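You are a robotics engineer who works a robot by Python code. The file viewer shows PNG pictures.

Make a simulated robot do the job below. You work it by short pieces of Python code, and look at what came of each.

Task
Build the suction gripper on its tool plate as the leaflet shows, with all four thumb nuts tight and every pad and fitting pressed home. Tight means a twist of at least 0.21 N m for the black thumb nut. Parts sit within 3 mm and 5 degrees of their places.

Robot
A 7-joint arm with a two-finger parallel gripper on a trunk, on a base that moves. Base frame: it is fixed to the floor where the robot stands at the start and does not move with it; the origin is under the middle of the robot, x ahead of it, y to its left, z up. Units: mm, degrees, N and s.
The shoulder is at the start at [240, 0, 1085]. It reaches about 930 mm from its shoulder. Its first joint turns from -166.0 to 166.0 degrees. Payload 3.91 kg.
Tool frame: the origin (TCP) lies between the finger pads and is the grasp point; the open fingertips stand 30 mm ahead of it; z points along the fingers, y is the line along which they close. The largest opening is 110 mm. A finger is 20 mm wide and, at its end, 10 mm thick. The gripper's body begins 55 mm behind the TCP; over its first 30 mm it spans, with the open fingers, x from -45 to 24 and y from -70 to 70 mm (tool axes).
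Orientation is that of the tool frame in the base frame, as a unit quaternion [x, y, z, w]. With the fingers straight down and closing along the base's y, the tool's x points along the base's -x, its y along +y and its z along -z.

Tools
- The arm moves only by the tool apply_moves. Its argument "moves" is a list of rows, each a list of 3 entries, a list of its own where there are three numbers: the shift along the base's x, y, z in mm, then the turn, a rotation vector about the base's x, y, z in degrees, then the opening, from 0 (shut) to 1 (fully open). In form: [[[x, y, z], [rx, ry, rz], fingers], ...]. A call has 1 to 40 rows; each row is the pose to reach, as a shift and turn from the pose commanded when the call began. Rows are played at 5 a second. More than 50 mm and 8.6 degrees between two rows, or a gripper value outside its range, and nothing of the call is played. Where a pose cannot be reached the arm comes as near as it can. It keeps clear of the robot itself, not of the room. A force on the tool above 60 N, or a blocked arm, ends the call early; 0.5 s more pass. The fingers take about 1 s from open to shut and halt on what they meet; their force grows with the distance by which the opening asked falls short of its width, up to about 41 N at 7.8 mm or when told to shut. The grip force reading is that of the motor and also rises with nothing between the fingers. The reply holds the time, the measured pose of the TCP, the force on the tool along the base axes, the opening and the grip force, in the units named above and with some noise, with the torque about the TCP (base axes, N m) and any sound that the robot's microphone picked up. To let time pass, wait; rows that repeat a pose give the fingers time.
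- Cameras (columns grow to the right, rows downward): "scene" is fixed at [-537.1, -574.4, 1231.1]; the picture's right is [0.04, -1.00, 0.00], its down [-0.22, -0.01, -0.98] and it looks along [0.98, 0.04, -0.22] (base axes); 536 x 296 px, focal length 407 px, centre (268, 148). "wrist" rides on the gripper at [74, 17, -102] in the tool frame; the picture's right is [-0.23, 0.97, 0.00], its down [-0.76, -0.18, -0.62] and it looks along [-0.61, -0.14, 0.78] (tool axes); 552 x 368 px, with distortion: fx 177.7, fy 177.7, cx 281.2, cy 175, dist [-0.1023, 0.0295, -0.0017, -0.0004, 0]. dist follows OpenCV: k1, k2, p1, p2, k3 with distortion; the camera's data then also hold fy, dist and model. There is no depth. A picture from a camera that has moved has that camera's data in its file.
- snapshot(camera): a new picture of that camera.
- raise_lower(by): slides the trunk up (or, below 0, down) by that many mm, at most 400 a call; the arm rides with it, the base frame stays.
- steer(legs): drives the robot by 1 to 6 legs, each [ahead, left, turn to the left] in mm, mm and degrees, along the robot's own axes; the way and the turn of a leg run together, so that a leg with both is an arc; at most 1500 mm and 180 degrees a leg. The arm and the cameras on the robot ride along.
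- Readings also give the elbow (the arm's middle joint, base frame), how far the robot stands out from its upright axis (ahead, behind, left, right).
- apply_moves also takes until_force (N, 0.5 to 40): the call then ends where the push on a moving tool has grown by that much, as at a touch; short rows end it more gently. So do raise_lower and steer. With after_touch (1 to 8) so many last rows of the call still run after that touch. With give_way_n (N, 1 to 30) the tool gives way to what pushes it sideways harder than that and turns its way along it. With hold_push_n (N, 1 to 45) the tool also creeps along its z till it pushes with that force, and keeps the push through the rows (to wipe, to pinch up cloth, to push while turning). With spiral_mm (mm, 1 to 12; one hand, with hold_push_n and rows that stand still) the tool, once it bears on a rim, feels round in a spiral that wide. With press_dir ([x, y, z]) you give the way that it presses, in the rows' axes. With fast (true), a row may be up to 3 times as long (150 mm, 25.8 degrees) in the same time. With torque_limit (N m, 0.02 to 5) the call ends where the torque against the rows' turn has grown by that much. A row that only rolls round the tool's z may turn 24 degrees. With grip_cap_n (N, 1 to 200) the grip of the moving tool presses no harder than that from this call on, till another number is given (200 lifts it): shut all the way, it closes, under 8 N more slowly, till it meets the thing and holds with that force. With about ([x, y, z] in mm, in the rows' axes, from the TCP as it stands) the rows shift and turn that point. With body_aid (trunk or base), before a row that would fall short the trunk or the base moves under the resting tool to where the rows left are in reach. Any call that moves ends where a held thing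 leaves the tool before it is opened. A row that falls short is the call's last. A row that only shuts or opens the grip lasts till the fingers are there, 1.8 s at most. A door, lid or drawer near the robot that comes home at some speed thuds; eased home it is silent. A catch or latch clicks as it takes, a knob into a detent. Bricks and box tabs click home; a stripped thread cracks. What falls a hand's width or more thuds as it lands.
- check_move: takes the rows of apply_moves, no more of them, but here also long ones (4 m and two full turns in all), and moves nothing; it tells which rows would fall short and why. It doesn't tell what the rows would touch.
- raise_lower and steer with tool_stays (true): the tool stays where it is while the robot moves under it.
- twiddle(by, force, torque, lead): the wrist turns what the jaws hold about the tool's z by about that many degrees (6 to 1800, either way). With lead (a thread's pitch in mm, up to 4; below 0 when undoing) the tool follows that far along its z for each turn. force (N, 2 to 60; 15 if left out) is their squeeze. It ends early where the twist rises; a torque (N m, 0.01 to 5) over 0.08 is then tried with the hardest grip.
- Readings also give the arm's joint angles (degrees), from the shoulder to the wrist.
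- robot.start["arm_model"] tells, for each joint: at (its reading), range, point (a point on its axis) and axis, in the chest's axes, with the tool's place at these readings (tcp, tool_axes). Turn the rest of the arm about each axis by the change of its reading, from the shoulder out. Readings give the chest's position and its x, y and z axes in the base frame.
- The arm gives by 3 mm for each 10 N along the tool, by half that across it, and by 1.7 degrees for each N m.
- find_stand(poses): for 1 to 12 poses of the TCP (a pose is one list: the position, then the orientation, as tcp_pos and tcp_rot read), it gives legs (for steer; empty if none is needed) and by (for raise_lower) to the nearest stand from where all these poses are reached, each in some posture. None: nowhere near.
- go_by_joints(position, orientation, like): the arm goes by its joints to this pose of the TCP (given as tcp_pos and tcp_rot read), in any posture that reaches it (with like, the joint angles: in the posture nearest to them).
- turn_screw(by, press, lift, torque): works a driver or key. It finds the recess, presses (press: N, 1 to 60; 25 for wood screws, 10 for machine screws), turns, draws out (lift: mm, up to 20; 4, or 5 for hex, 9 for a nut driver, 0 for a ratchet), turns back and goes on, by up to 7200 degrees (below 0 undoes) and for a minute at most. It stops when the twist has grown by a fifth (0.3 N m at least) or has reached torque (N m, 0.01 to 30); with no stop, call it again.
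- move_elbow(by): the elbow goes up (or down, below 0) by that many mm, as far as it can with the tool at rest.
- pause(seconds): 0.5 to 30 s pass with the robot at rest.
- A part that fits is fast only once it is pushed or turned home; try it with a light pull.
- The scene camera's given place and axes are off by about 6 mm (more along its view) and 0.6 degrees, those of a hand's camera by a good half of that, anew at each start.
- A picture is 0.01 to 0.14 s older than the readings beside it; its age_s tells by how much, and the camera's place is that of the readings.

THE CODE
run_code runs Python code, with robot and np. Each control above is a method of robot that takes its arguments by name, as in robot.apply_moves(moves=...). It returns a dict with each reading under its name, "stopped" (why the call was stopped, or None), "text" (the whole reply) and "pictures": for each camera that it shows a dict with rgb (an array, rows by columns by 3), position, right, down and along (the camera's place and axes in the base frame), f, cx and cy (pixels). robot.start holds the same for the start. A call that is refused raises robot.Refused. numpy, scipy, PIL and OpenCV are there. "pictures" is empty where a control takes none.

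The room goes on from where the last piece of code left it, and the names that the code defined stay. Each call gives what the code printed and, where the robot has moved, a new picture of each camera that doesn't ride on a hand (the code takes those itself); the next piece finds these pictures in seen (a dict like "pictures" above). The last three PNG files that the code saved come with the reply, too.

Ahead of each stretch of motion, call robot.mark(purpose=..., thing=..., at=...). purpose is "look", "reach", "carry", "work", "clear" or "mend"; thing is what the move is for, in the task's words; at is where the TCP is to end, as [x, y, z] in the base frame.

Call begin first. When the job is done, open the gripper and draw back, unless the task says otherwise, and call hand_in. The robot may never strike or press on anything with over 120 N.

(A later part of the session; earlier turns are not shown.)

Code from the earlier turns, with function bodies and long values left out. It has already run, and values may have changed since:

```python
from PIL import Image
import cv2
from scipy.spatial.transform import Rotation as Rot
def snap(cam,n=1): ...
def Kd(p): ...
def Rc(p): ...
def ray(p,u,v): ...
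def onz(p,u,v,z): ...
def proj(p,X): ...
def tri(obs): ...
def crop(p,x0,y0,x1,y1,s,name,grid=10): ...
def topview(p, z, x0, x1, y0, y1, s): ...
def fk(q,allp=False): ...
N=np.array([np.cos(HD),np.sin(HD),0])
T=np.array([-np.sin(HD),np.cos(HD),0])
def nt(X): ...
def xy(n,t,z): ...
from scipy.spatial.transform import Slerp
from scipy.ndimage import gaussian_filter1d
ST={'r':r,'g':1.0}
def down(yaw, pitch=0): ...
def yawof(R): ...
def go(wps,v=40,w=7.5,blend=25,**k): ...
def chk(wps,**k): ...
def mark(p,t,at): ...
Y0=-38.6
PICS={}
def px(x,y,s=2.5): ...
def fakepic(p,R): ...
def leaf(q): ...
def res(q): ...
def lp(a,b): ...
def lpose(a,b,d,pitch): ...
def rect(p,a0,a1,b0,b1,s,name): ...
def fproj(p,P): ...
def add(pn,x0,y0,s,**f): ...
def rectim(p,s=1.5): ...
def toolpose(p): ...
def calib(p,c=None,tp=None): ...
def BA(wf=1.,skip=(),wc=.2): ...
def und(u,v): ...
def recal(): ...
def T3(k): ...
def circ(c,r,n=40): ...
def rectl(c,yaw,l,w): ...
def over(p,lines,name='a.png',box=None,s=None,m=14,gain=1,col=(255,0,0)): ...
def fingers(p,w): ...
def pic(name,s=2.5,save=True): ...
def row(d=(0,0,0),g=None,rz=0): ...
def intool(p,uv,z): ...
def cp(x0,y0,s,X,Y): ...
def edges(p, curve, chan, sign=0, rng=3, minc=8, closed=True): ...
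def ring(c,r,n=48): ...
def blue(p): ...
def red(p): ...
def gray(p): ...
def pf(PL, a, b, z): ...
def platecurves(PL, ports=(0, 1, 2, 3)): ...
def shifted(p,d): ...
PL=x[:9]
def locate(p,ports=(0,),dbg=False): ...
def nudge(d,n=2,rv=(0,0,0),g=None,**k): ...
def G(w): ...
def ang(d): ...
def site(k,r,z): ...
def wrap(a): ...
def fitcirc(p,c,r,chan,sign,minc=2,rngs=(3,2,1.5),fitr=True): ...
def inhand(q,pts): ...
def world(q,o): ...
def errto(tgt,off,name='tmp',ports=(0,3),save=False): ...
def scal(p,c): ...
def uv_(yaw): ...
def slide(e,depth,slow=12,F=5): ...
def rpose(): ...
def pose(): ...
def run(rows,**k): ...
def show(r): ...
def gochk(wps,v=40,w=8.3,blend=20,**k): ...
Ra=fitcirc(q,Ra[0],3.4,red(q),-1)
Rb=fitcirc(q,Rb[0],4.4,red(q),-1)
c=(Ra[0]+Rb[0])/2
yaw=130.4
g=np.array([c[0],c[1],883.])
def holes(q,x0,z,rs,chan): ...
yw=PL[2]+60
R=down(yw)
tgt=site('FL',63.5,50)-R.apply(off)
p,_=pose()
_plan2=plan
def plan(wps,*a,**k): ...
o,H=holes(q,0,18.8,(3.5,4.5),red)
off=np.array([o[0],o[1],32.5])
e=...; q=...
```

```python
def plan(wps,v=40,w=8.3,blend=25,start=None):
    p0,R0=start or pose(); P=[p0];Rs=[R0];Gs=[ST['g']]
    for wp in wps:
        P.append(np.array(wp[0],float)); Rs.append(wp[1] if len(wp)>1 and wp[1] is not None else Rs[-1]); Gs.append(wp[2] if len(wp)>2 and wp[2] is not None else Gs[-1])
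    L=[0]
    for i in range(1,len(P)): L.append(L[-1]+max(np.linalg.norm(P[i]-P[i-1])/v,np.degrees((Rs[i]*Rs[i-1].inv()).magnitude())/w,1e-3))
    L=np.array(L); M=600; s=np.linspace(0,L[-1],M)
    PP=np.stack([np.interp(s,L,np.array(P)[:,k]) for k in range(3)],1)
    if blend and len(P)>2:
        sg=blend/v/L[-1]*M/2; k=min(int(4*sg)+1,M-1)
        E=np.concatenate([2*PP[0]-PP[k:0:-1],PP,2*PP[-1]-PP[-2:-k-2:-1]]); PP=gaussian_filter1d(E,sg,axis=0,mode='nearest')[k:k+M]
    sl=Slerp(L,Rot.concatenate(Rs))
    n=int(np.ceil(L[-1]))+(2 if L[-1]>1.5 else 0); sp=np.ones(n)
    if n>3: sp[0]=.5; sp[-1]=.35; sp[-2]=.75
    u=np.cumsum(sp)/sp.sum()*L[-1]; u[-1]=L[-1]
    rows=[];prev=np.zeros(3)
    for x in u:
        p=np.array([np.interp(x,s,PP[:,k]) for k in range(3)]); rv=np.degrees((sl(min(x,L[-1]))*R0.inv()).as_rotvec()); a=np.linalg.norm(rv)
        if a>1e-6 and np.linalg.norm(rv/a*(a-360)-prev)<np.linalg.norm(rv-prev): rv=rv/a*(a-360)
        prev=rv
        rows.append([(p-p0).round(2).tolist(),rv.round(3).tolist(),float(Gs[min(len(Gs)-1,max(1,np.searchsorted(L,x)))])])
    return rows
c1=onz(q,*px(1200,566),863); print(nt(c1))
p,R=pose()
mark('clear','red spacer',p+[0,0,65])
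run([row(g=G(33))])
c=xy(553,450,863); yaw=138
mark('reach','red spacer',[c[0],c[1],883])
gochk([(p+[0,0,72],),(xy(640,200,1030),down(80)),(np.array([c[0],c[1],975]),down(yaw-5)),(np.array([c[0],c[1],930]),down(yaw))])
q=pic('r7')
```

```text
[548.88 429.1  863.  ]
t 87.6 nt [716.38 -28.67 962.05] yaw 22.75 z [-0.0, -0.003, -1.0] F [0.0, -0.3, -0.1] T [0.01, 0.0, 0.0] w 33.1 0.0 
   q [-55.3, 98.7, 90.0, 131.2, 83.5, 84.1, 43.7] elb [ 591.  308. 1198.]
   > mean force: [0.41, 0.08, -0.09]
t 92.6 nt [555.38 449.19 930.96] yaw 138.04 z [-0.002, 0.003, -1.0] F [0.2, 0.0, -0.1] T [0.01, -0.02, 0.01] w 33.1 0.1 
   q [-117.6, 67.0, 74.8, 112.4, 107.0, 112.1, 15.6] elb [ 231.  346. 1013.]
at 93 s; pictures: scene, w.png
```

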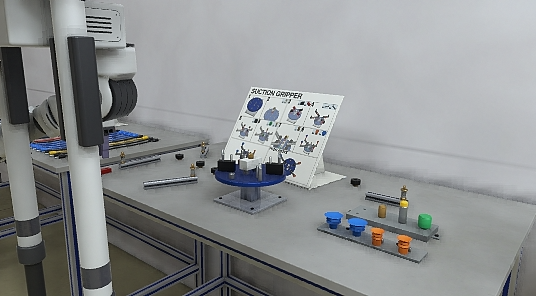

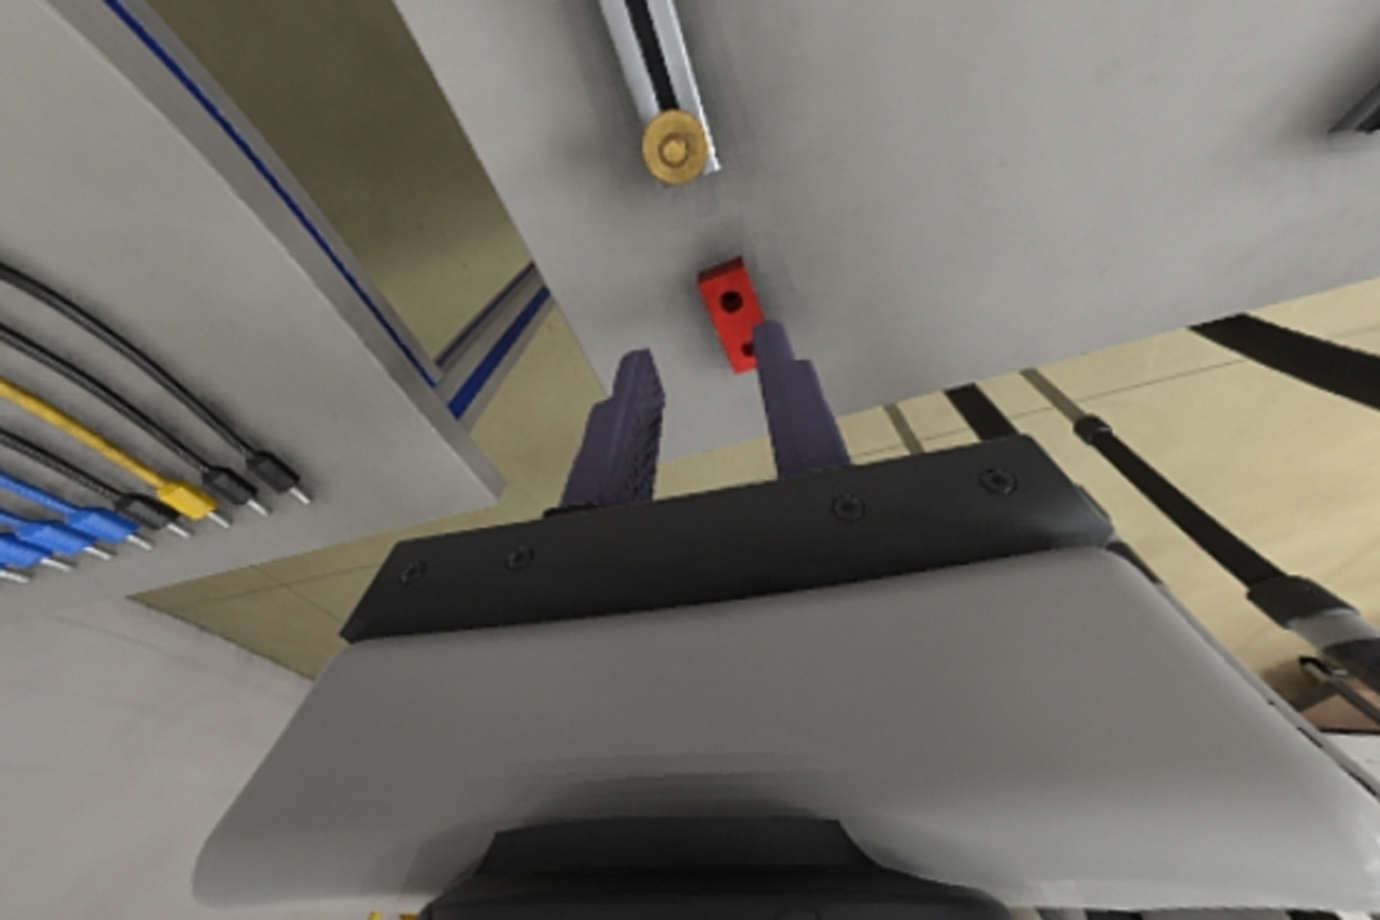

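```python
Ra=fitcirc(q,onz(q,*px(732,301),863),4.4,red(q),-1); pb=onz(q,*px(750,349),863)
print(nt(Ra[0]),Ra[1:],nt(pb),np.linalg.norm(Ra[0]-pb),ang(pb-Ra[0]), ang(onz(q,*px(736,374),863)-onz(q,*px(698,284),863)))
yaw=ang(onz(q,*px(736,374),863)-onz(q,*px(698,284),863)); c=Ra[0]+uv_(yaw)*11.5
g=np.array([c[0],c[1],883.])
mark('reach','red spacer',g)
gochk([(g+[0,0,27],down(yaw)),(g,)],v=20,blend=12)
q=pic('r8',save=False); o,H=holes(q,0,19.5,(4.5,3.5),red)
over(q,[circ(h[0],h[1]) for h in H]+fingers(q,33))
```

```text
[558.46 437.18 863.  ] (np.float64(4.481918788918715), 32, 0.1) [535.32 434.69 863.  ] 23.272767821757135 147.54300370010108 146.8836681120112
Traceback (most recent call last):
  File "code54", line 7, in <module>
    gochk([(g+[0,0,27],down(yaw)),(g,)],v=20,blend=12)
    ~~~~~^^^^^^^^^^^^^^^^^^^^^^^^^^^^^^^^^^^^^^^^^^^^^
  File "code50", line 19, in gochk
    if 'every row' not in c['text']: raise RuntimeError(c['text'])
                                     ^^^^^^^^^^^^^^^^^^^^^^^^^^^^^
RuntimeError: would fall short: row 2, 3, 4, 5 (row 2: the arm would meet the robot's body; short by 15.0 mm and 5.0 degrees; another posture of the arm reaches the last pose; with body_aid the robot looks for a place from which the rows are in reach)
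at 93 s; pictures: scene
```

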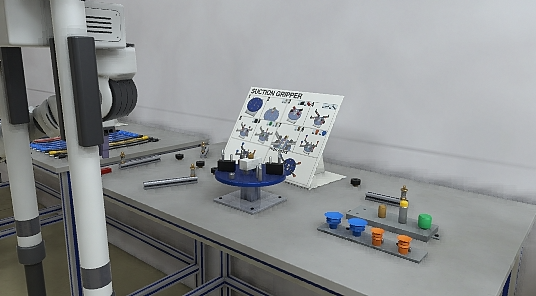

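```python
r=robot.move_elbow(by=140); ST['r']=r; show(r)
c_=chk([(g+[0,0,27],down(yaw)),(g,)],v=20,blend=12)
```

```text
t 93.0 nt [555.22 449.23 931.16] yaw 138.04 z [-0.001, 0.0, -1.0] F [0.1, 0.8, -0.7] T [0.02, -0.01, -0.02] w 33.1 0.2 
   q [-117.7, 67.0, 74.8, 112.4, 107.0, 112.0, 15.8] elb [ 232.  344. 1013.]
   > out of reach, approached as far as the arm can: row 1
5 would fall short: row 2, 3, 4, 5 (row 2: the arm would meet the robot's body; short by 7.0 mm and 3.0 degrees; another posture of the arm reaches the last pose; with body_aid the robot looks for a place from which the rows are in reach)
at 93 s; pictures: scene
```

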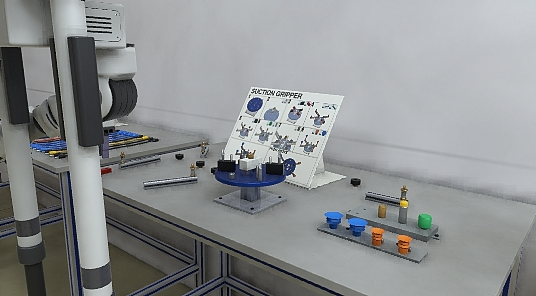

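```python
r=robot.steer(legs=[[0,0,7]],tool_stays=True); ST['r']=r; show(r); print(r['robot x, y, heading']); ST['Rc']=rpose()[1]
q=pic('r7b',save=False)
Ra=fitcirc(q,Ra[0],4.4,red(q),-1,rngs=(4,3,2,1.5)); print(nt(Ra[0]),Ra[1:]); c=Ra[0]+uv_(yaw)*11.5; g=np.array([c[0],c[1],883.])
over(q,[circ(*Ra[:2]),rectl(c-uv_(yaw),yaw,44,20)])
c_=chk([(g+[0,0,27],down(yaw)),(g,)],v=20,blend=12)
```

```text
t 94.6 nt [553.73 450.5  930.29] yaw 137.90 z [0.002, -0.001, -1.0] F [-0.1, 0.7, 0.7] T [-0.01, 0.01, -0.03] w 33.1 0.0 
   q [-111.5, 65.6, 75.8, 117.5, 106.6, 112.9, 11.6] elb [ 224.  364. 1006.]
[114.3, -52.4, -30.9]
[557.66 437.84 863.  ] (np.float64(4.415650155387993), 32, 0.09)
a.png origin 265 91 scale 13
5 every row is in reach
at 95 s; pictures: scene, a.png
```

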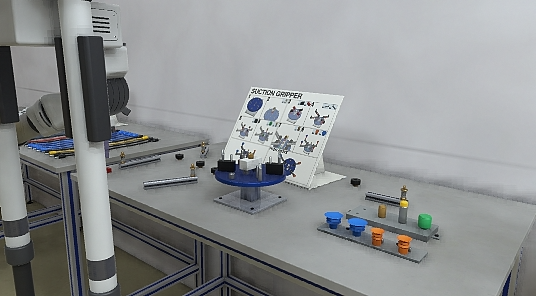

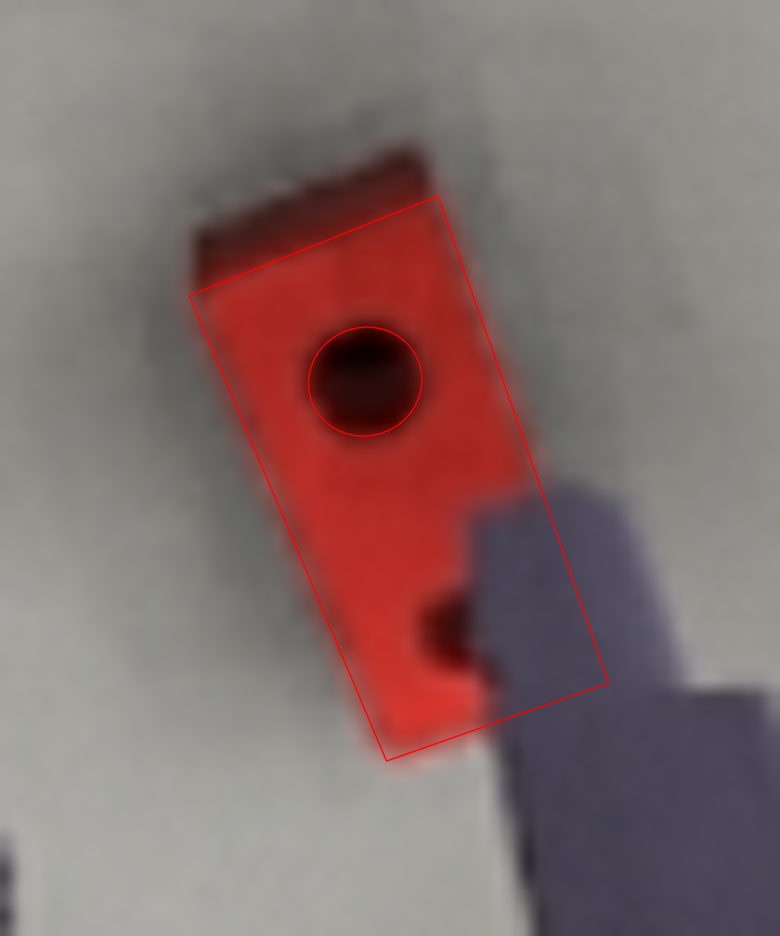

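```python
gochk([(g+[0,0,27],down(yaw)),(g,)],v=20,blend=12)
q=pic('r8',save=False); o,H=holes(q,0,19.5,(4.5,3.5),red)
over(q,[circ(h[0],h[1]) for h in H]+fingers(q,33))
if abs(o[1])<3.5:
    run([row(g=0)]); q=pic('r9',save=False); o,H=holes(q,o[0],19.5,(4.5,3.5),red)
    p,_=pose(); c_=chk([(p+[0,0,70],),(xy(620,330,1000),down(110))])
```

```text
t 95.9 nt [547.49 436.36 882.73] yaw 146.68 z [-0.002, 0.002, -1.0] F [0.4, -0.9, -0.2] T [0.01, 0.01, 0.0] w 33.1 0.0 
   q [-116.3, 72.5, 89.1, 119.8, 105.0, 99.5, 0.4] elb [ 197.  367. 1040.]
   holes [11.69 -0.23 19.5 ] [-11.25  -0.2   19.5 ] [array([ 4.62, 32.  ,  0.08]), array([ 3.5 , 32.  ,  0.08])] gap 22.94
a.png origin 240 115 scale 11
t 96.7 nt [546.72 435.96 882.93] yaw 147.08 z [-0.001, 0.002, -1.0] F [0.2, -0.2, -1.1] T [-0.03, 0.01, 0.0] w 19.3 41.1 
   q [-116.3, 72.4, 89.1, 119.8, 105.0, 99.6, 0.1] elb [ 197.  367. 1040.]
   > mean force: [-0.3, -0.23, 0.06]
   holes [11.7   0.16 19.5 ] [-11.21   0.12  19.5 ] [array([ 4.5 , 32.  ,  0.12]), array([ 3.54, 32.  ,  0.1 ])] gap 22.91
9 every row is in reach
at 97 s; pictures: scene, a.png
```

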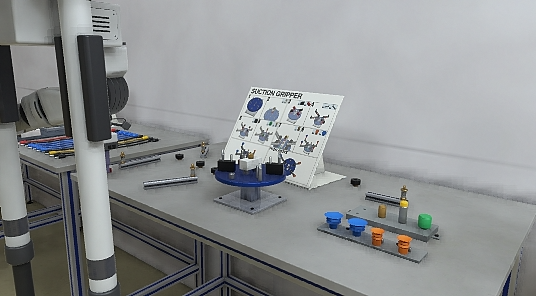

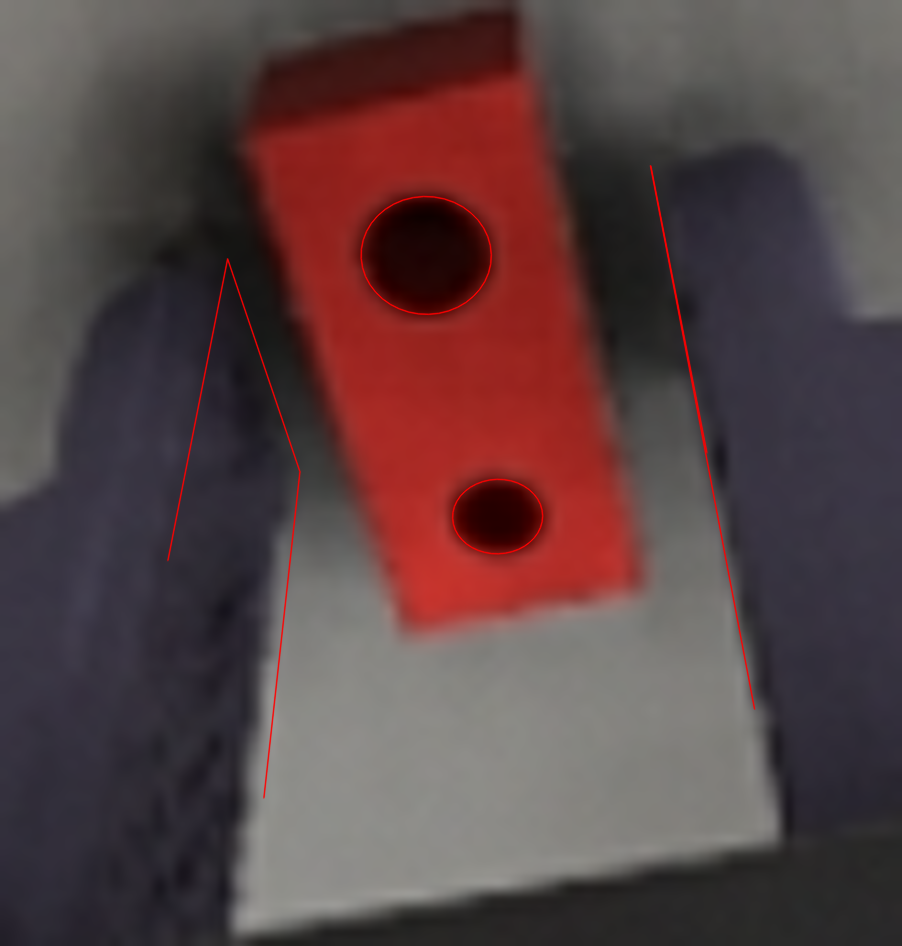

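```python
off=np.array([0.0,0.1,33.3])
yw=PL[2]+60; R=down(yw); tgt=site('NR',63.5,50)-R.apply(off)
p,_=pose()
mark('carry','red spacer',site('NR',63.5,34))
gochk([(p+[0,0,75]+N*8,),(xy(640,250,1030),down(105)),(xy(660,0,1045),down(55)),(tgt+[0,0,28],R),(tgt,)],v=38)
q=locate(pic('r10'),(0,3)); o,H=holes(q,0,19.8,(4.5,3.5),red)
over(q,[circ(h[0],h[1]) for h in H]+[c[0] for c in platecurves(PL,(0,3))],gain=1.2)
off=np.array([o[0],o[1],33.3]); e=site('NR',63.5,46)-world(q,off); print(nt(e))
```

```text
t 101.3 nt [ 654.88 -140.2  1011.01] yaw 23.03 z [-0.003, 0.002, -1.0] F [0.2, 0.3, -0.5] T [0.0, 0.02, 0.0] w 19.3 41.2 
   q [-24.1, 98.5, 82.3, 130.4, 78.4, 90.2, 19.2] elb [ 677.  222. 1212.]
   locate [ 0.   -0.35  1.61] n 122 med 0.17
   holes [11.95 -0.11 19.8 ] [-11.26   0.15  19.8 ] [array([ 4.34, 31.  ,  0.18]), array([ 3.3 , 32.  ,  0.13])] gap 23.21
a.png origin 205 77 scale 6
[ 1.73  0.11 -4.79]
at 101 s; pictures: scene, w.png, a.png
```

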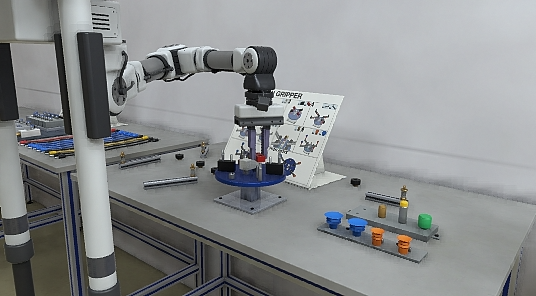

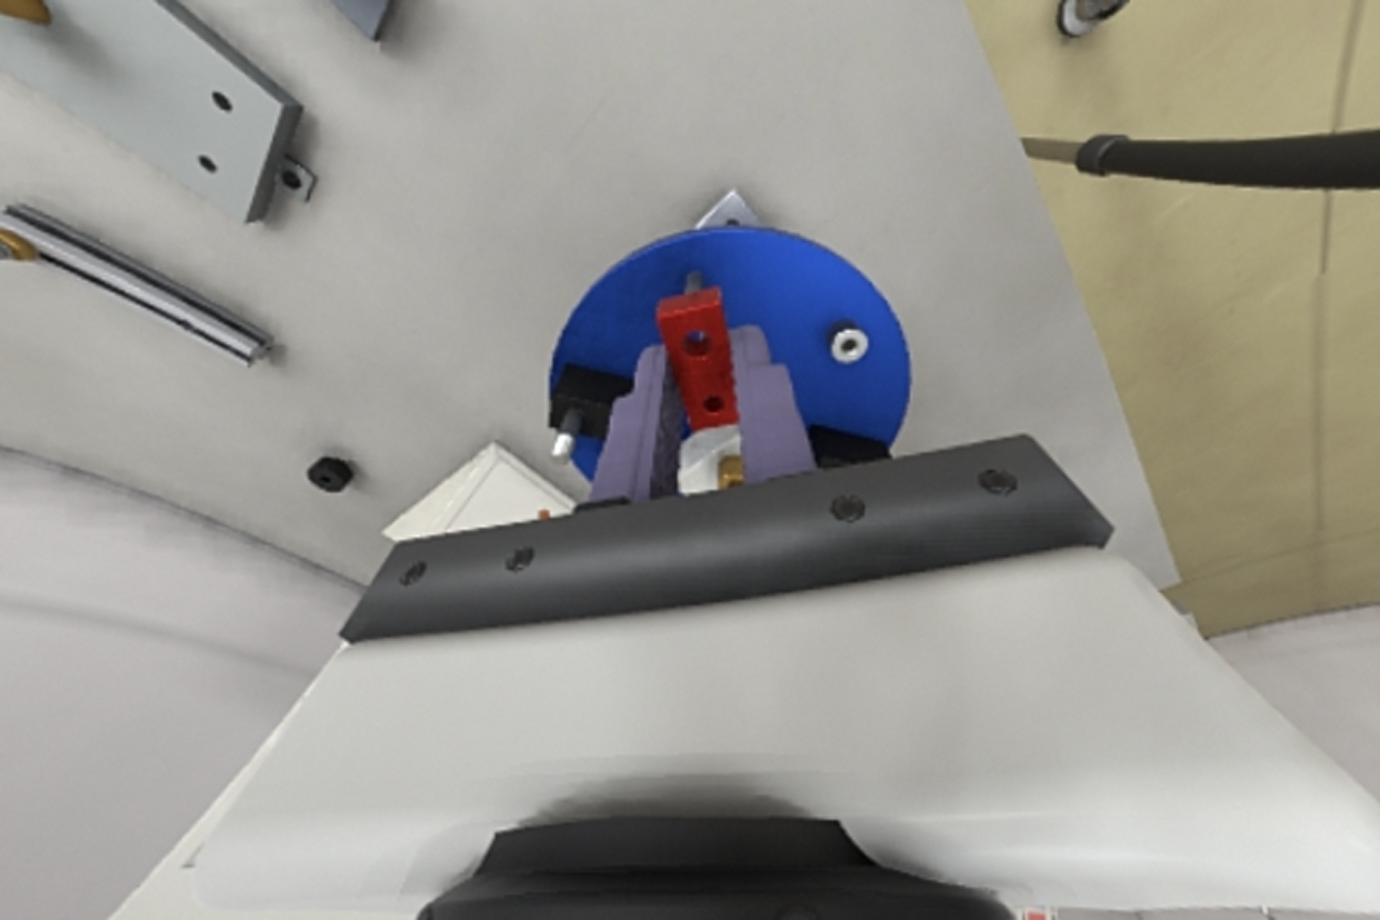

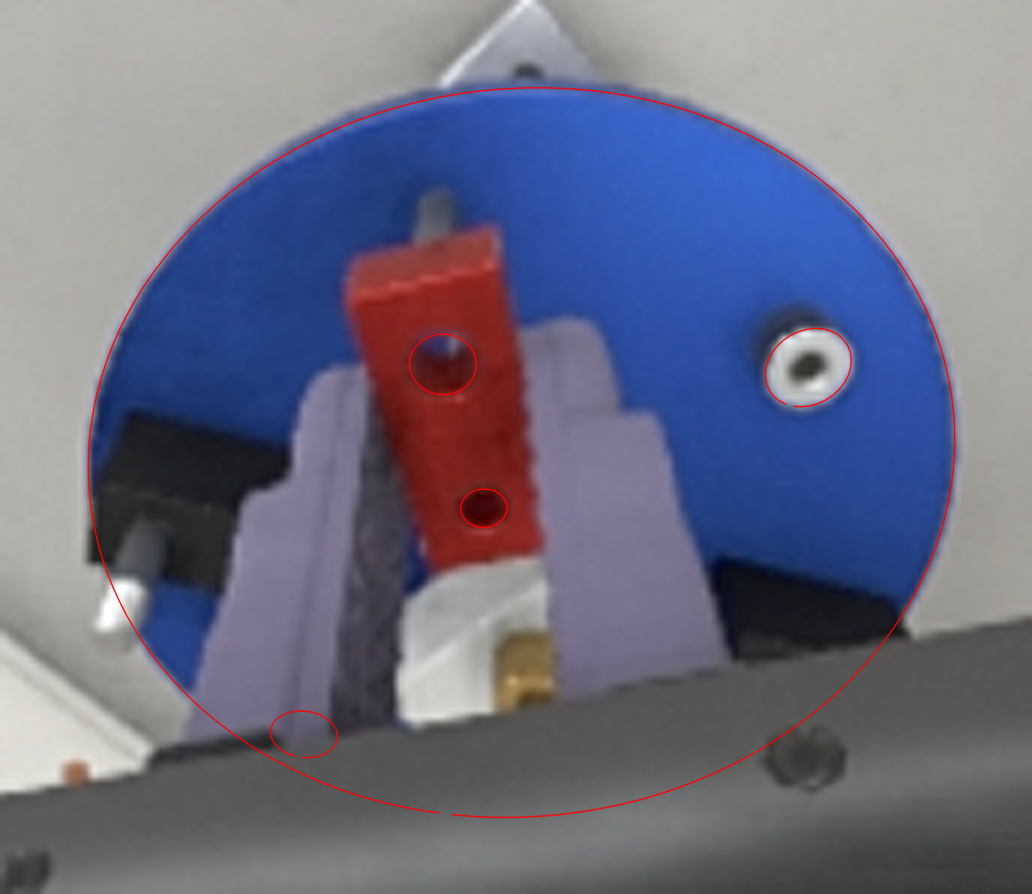

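```python
off=np.array([0.1,0.05,33.3]); e=site('NR',63.5,46)-world(q,off)
nudge(e,2)
e,q=errto(site('NR',63.5,44),off,'r11',ports=(0,))
if np.hypot(*e[:2])<1.2:
    slide(e,44-e[2],slow=14); e,q=errto(site('NR',63.5,0),off,'r12',ports=(0,),save=True)
```

```text
t 102.0 nt [ 657.33 -139.94 1006.58] yaw 22.91 z [-0.003, 0.003, -1.0] F [0.1, -0.3, 0.1] T [-0.01, 0.0, -0.02] w 19.3 40.9 
   q [-24.1, 98.1, 83.1, 130.3, 79.2, 89.9, 19.5] elb [ 677.  220. 1206.]
   locate [-0.21 -0.62  0.44] n 122 med 0.17
   err [-0.57 -0.12 -1.18]
t 105.4 nt [ 656.52 -140.67  962.67] yaw 23.02 z [-0.002, 0.002, -1.0] F [0.0, -0.2, 0.9] T [-0.01, -0.04, 0.01] w 19.3 40.9 
   q [-23.7, 95.5, 89.5, 131.2, 85.4, 86.7, 18.8] elb [ 684.  221. 1186.]
   > stopped in row 15: the force on the tool changed by as much as was asked; the commanded pose now lies on the row's line, as far along as the tool got
   locate [ 0.33 -0.28  0.32] n 105 med 0.21
   err [-0.37  0.27 -1.15]
at 105 s; pictures: scene, w.png
```

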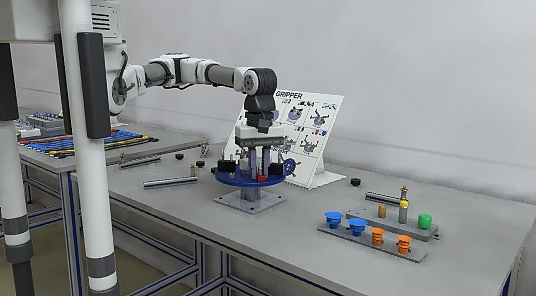

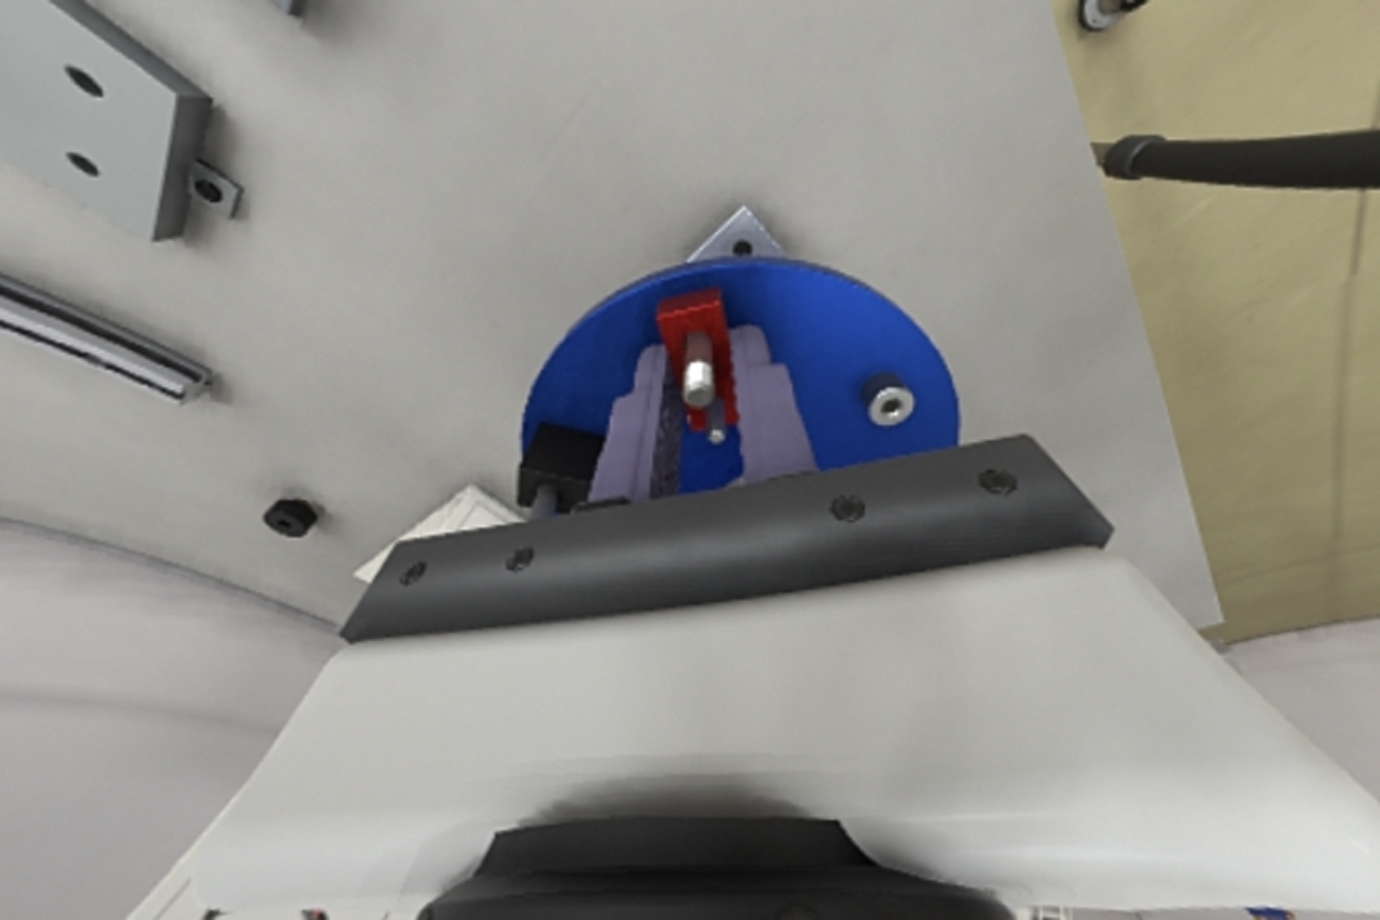

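```python
def tv(p,z,c,h,s,name,gain=1):
    # top view centred on c, up=+N, left=+T
    a=np.arange(h,-h,-1/s); A,B=np.meshgrid(a,a,indexing='ij')
    P=np.array([c[0],c[1],z])+A[...,None]*N+B[...,None]*T
    uv=fproj(p,P.reshape(-1,3)).reshape(A.shape+(2,)).astype('f4')
    im=cv2.remap(p['rgb'],uv[...,0],uv[...,1],cv2.INTER_CUBIC)
    im=(255*(im/255.)**(1/gain)).astype('u1'); c0=nt([c[0],c[1],z])
    for k in range(int(np.ceil((c0[0]-h)/20))*20,int(c0[0]+h),20):
        y=int((c0[0]+h-k)*s); cv2.line(im,(0,y),(8,y),(255,0,0)); cv2.putText(im,str(k),(10,y+4),0,.4,(255,0,0))
    for k in range(int(np.ceil((c0[1]-h)/20))*20,int(c0[1]+h),20):
        x=int((c0[1]+h-k)*s); cv2.line(im,(x,0),(x,8),(255,0,0)); cv2.putText(im,str(k),(x-14,20),0,.4,(255,0,0))
    if name: Image.fromarray(im).save(name)
    return im
Image.fromarray(np.concatenate([tv(PICS[k],870,xy(925,-350,0),100,3.5,None) for k in('r10','r12')],1)).save('a.png')
Image.fromarray(np.concatenate([tv(PICS[k],870,xy(625,180,0),100,3.5,None) for k in('r1','r4')],1)).save('b.png')
Image.fromarray(np.concatenate([tv(PICS['r1'],870,xy(695,447,0),100,3.5,None),tv(PICS['o2'],870,xy(935,395,0),100,3.5,None)],1)).save('c.png')
```

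```text
at 105 s; pictures: a.png, b.png, c.png
```

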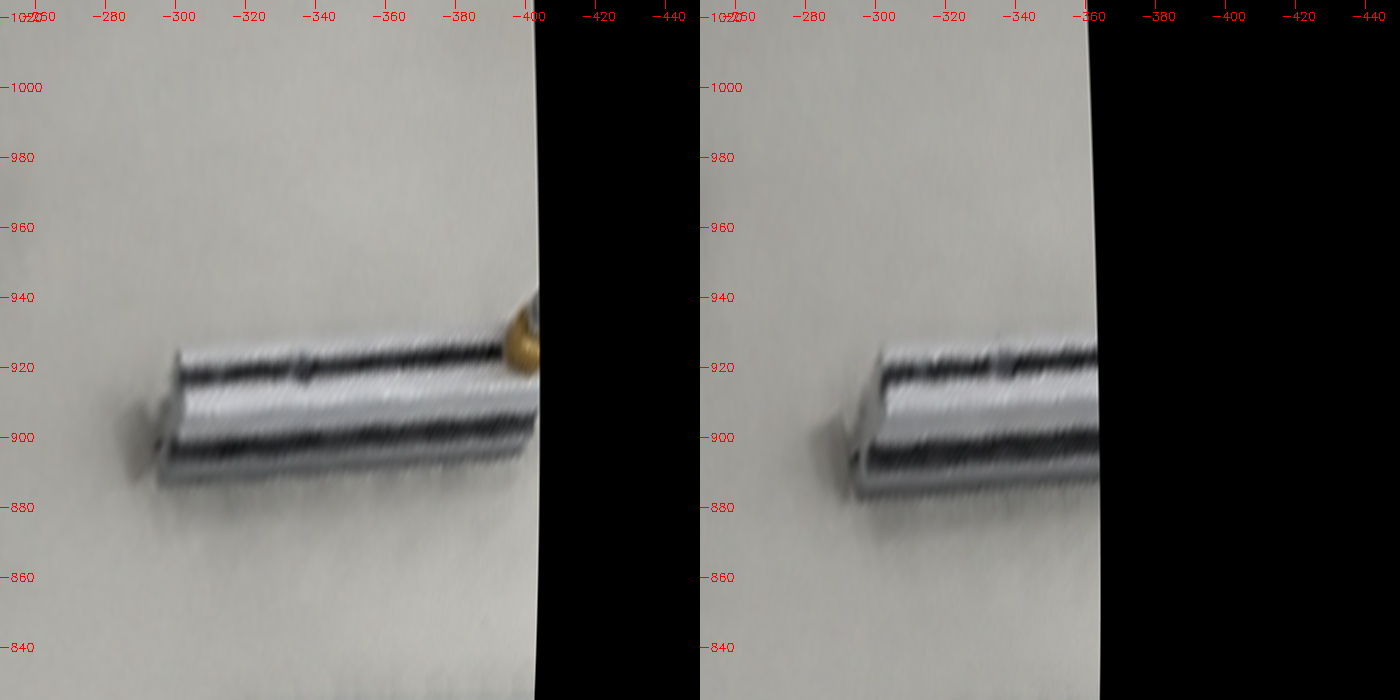

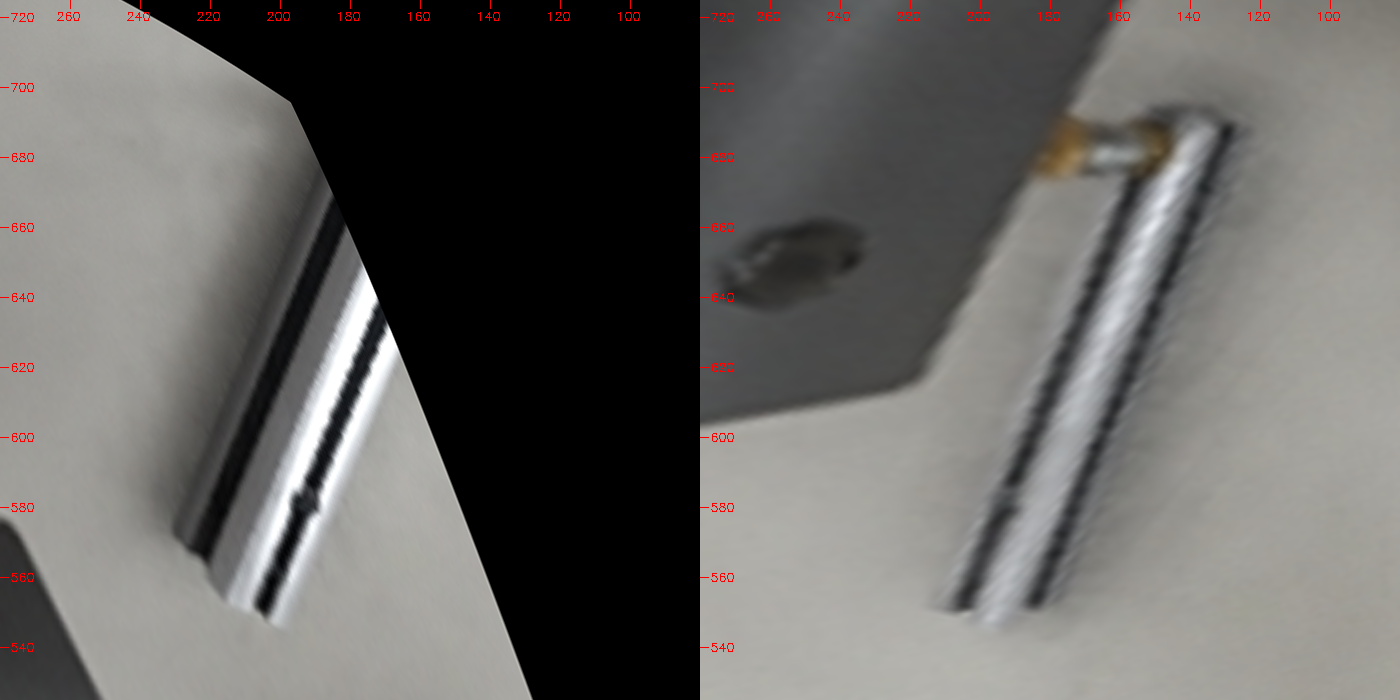

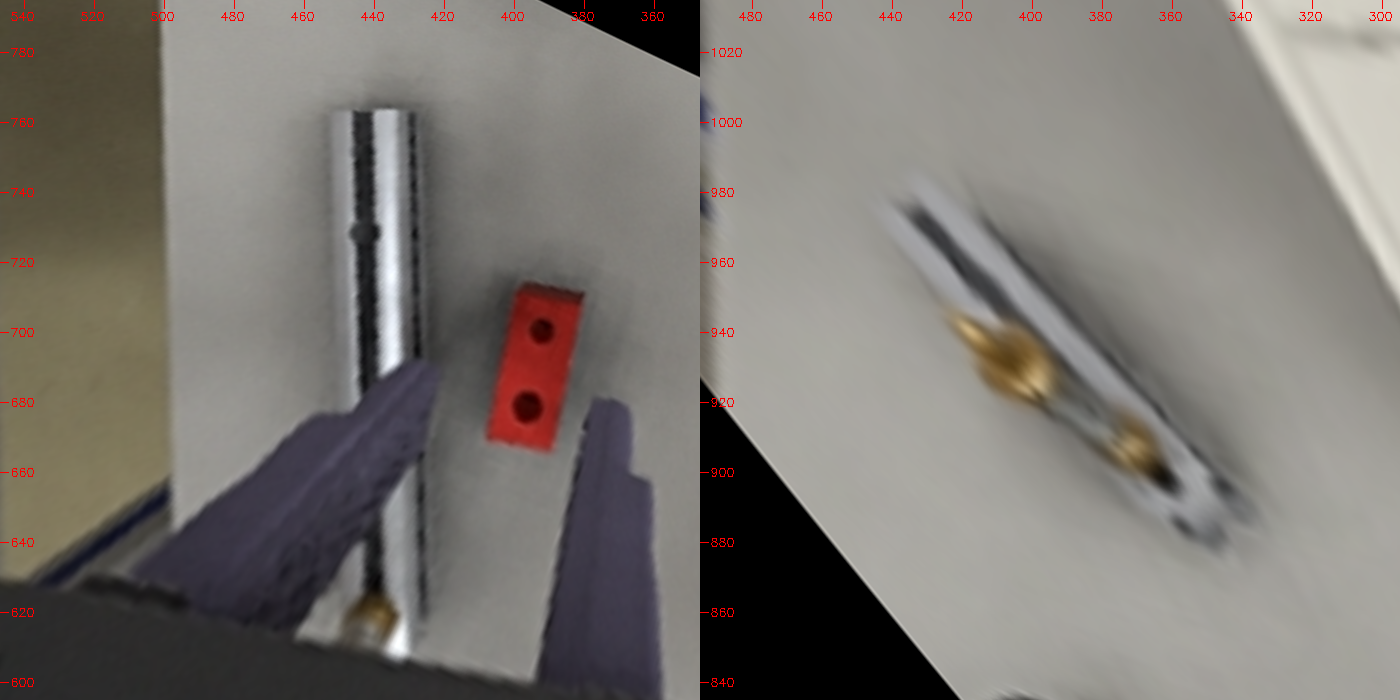

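```python
p,R=pose()
mark('clear','red spacer',p+[0,0,70])
run([row(g=G(36))])
gochk([(p+[0,0,70],)],v=30)
A=xy(920,-336,870); ay=Y0-86; g=A+uv_(ay)*14; yaw=ay+180
mark('reach','short arm',[g[0],g[1],883])
r=robot.steer(legs=[[0,0,-7.5]]); ST['r']=r; ST['Rc']=rpose()[1]; show(r); print(r['robot x, y, heading'])
gochk([(xy(860,-320,1010),down(yaw-8)),(np.array([g[0],g[1],965]),down(yaw)),(np.array([g[0],g[1],925]),)])
q=pic('a1'); tv(q,870,g,80,6,'a.png');
```

```text
t 106.2 nt [ 656.58 -140.58  962.67] yaw 23.02 z [-0.002, 0.002, -1.0] F [-0.6, 0.6, -0.9] T [0.02, 0.01, -0.02] w 36.1 0.1 
   q [-23.7, 95.5, 89.5, 131.2, 85.4, 86.7, 18.8] elb [ 684.  221. 1186.]
   > mean force: [-0.06, 0.1, 0.41]
t 107.5 nt [ 656.78 -138.7  1032.58] yaw 23.00 z [-0.002, 0.001, -1.0] F [0.6, -0.1, 0.2] T [0.02, 0.0, 0.0] w 36.1 0.0 
   q [-24.3, 100.3, 79.6, 129.4, 75.4, 91.3, 19.9] elb [ 674.  221. 1221.]
t 108.6 nt [ 631.69 -206.2  1032.74] yaw 15.61 z [-0.004, 0.003, -1.0] F [0.1, 0.4, -0.6] T [0.04, 0.03, 0.0] w 36.1 0.0 
   q [-24.2, 100.3, 79.7, 129.3, 75.4, 91.3, 20.0] elb [ 698.  149. 1225.]
[112.5, -53.2, -38.4]
t 111.5 nt [ 920.41 -350.56  924.8 ] yaw 55.29 z [-0.001, 0.001, -1.0] F [0.1, -0.4, 0.8] T [-0.01, -0.01, 0.01] w 36.1 0.1 
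   q [8.8, 91.0, 96.2, 52.3, 85.4, 85.8, 25.6] elb [ 713.  -55. 1153.]
at 111 s; pictures: scene, w.png, a.png
```

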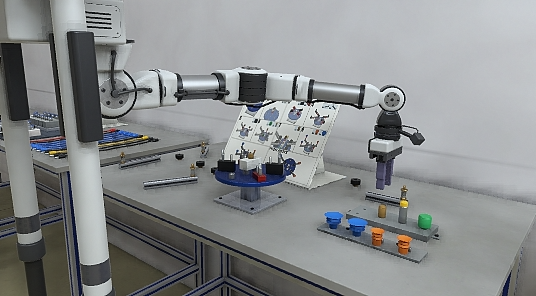

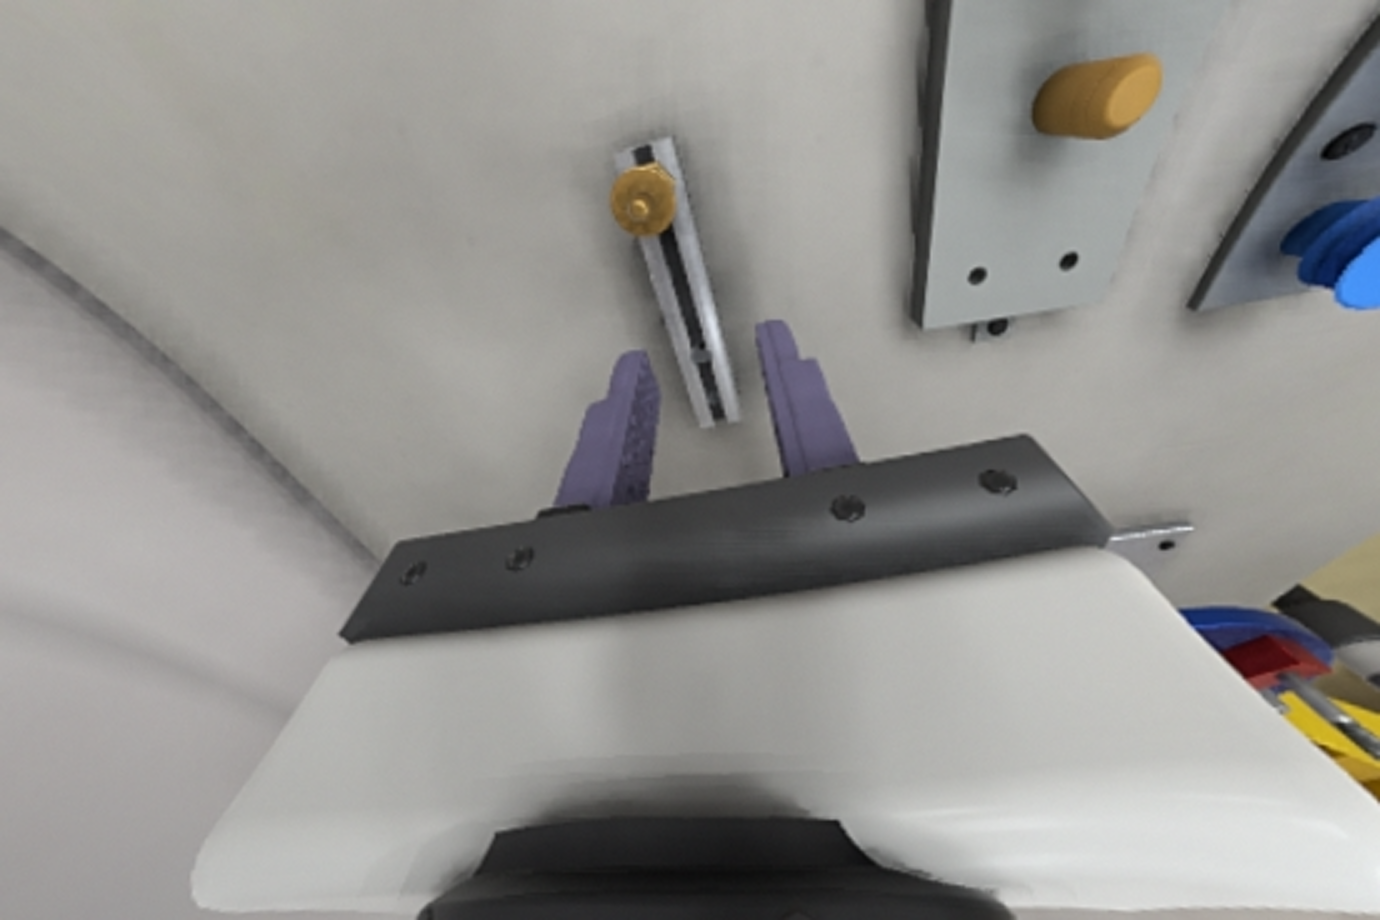

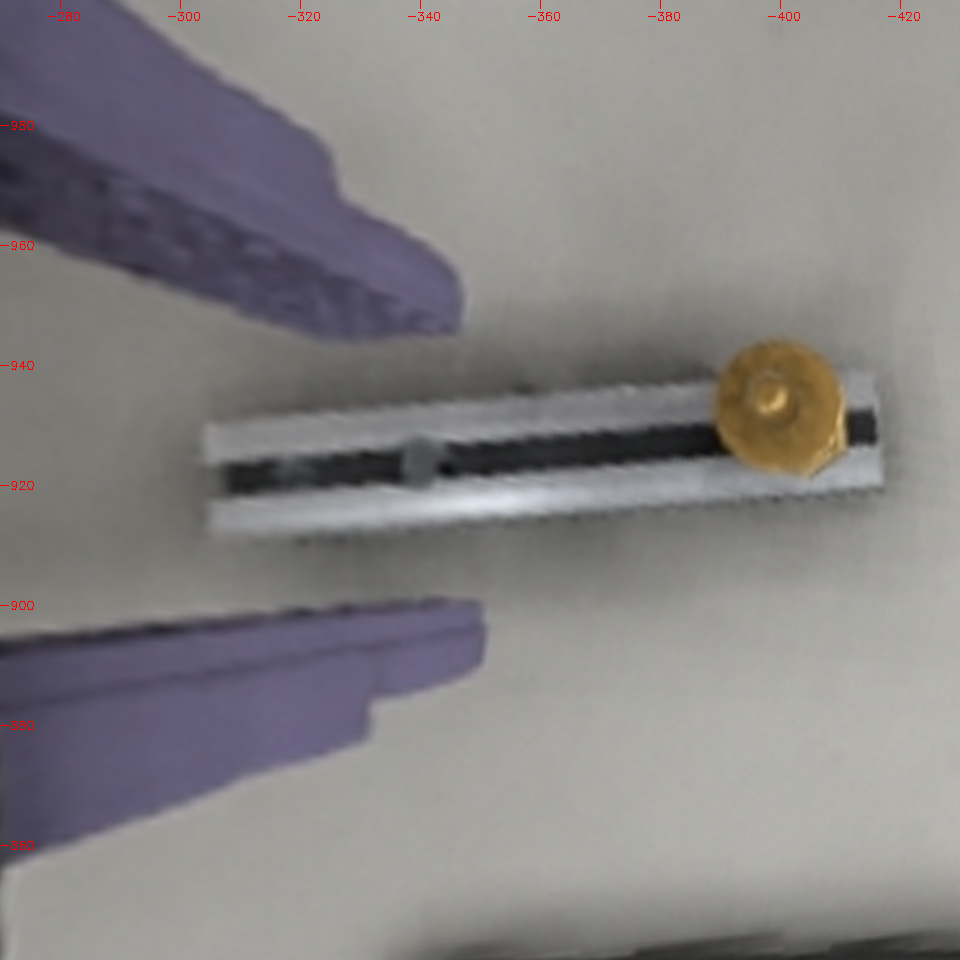

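```python
ay=Y0-85.7; yaw=ay+180; A=xy(923.7,-339.7,869); g=A+uv_(ay)*14; g[2]=884
gochk([(g,down(yaw))],v=18)
run([row(g=0)])
q=pic('a2',save=False)
def toolview(q,z,x0=-55,x1=75,h=22,s=10,gain=1):
    X,Y=np.meshgrid(np.arange(x0,x1,1/s),np.arange(-h,h,1/s))
    P=world(q,np.stack([X.ravel(),Y.ravel(),np.full(X.size,z)],1))
    uv=fproj(q,P).reshape(X.shape+(2,)).astype('f4'); im=cv2.remap(q['rgb'],uv[...,0],uv[...,1],cv2.INTER_CUBIC)
    im=(255*(im/255.)**(1/gain)).astype('u1')
    for k in range(int(np.ceil(x0/5))*5,x1,5):
        x=int((k-x0)*s); cv2.line(im,(x,0),(x,10),(255,0,0)); cv2.line(im,(x,h*s-3),(x,h*s+3),(255,0,0)); cv2.putText(im,str(k),(x-10,22),0,.4,(255,0,0))
    for k in (-10,-5,0,5,10):
        y=int((k+h)*s); cv2.line(im,(0,y),(10,y),(255,0,0)); cv2.putText(im,str(k),(12,y+4),0,.4,(255,0,0))
    return im
Image.fromarray(toolview(q,15)).save('a.png')
```

```text
t 112.8 nt [ 925.94 -352.88  884.08] yaw 55.80 z [-0.001, -0.001, -1.0] F [-0.1, 0.0, 0.2] T [-0.04, 0.03, 0.0] w 36.1 0.0 
   q [11.3, 87.6, 97.5, 47.3, 86.6, 82.9, 27.5] elb [ 707.  -73. 1131.]
t 113.6 nt [ 925.89 -353.02  884.18] yaw 55.78 z [-0.001, -0.001, -1.0] F [0.4, -0.1, -0.3] T [0.03, 0.0, -0.02] w 18.9 41.0 
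   q [11.3, 87.7, 97.5, 47.3, 86.6, 82.9, 27.5] elb [ 707.  -73. 1131.]
   > mean force: [-0.05, -0.07, 0.08]
at 114 s; pictures: scene, a.png
```

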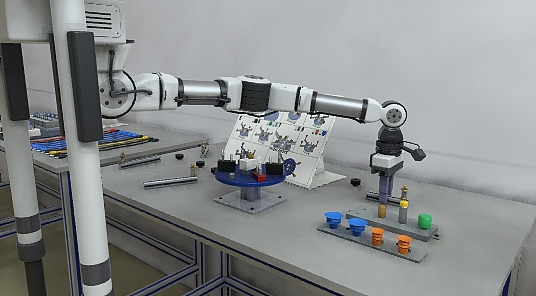

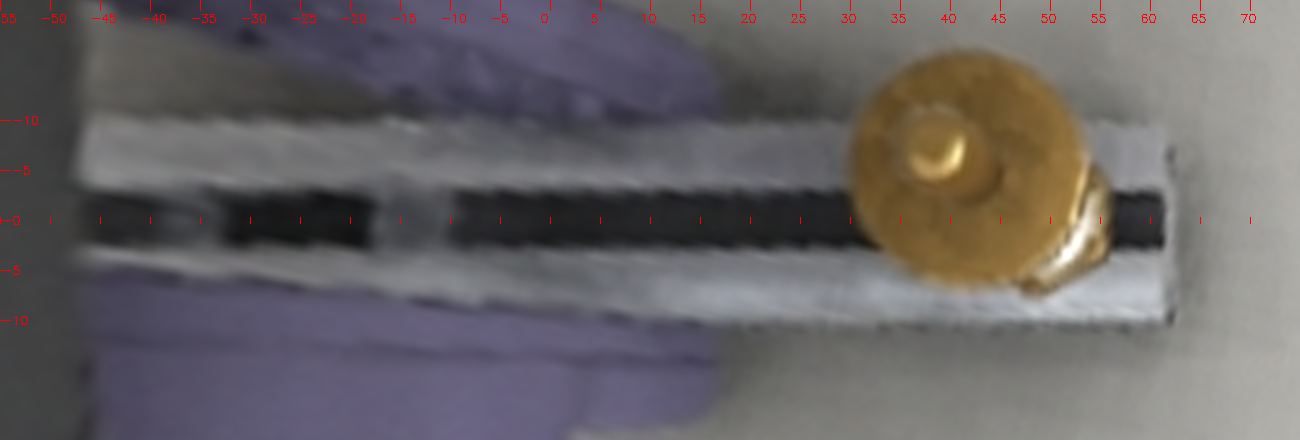

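```python
off=np.array([-14.2,0,35.3])
yw=PL[2]-60+180; R=down(yw); tgt=site('FR',75,62)-R.apply(off)
p,_=pose()
mark('carry','short arm',site('FR',89,63))
gochk([(p+[0,0,100],),(tgt+[0,0,22]+(p-tgt)*[.25,.25,0],R),(tgt+[0,0,14],),(tgt,)],v=34,blend=18)
q=locate(pic('a3'),(0,3))
over(q,[c[0] for c in platecurves(PL,(0,3))]+[circ(site(k,75,z),4) for k,z in(('FR',56),('NL',56),('FL',44),('NR',44))]+[circ(site(k,52,z),2.5) for k,z in(('FR',47),('NL',47),('FL',33),('NR',33))])
Image.fromarray(toolview(q,15)).save('b.png')
e=site('FR',75,58)-world(q,off); print(nt(e),yawof(q['R'])-yw)
```

```text
t 116.9 nt [ 732.69 -161.35 1025.77] yaw 82.87 z [0.001, 0.002, -1.0] F [-0.7, -1.1, -0.4] T [0.03, 0.0, 0.04] w 18.9 40.8 
   q [-32.7, 102.8, 84.8, 118.8, 76.3, 88.6, -27.6] elb [ 672.  192. 1234.]
   locate [-0.17 -0.53  0.09] n 101 med 0.16
a.png origin 216 96 scale 6
[ 0.71  0.87 -4.05] -0.07437408216793528
at 117 s; pictures: scene, w.png, a.png, b.png
```

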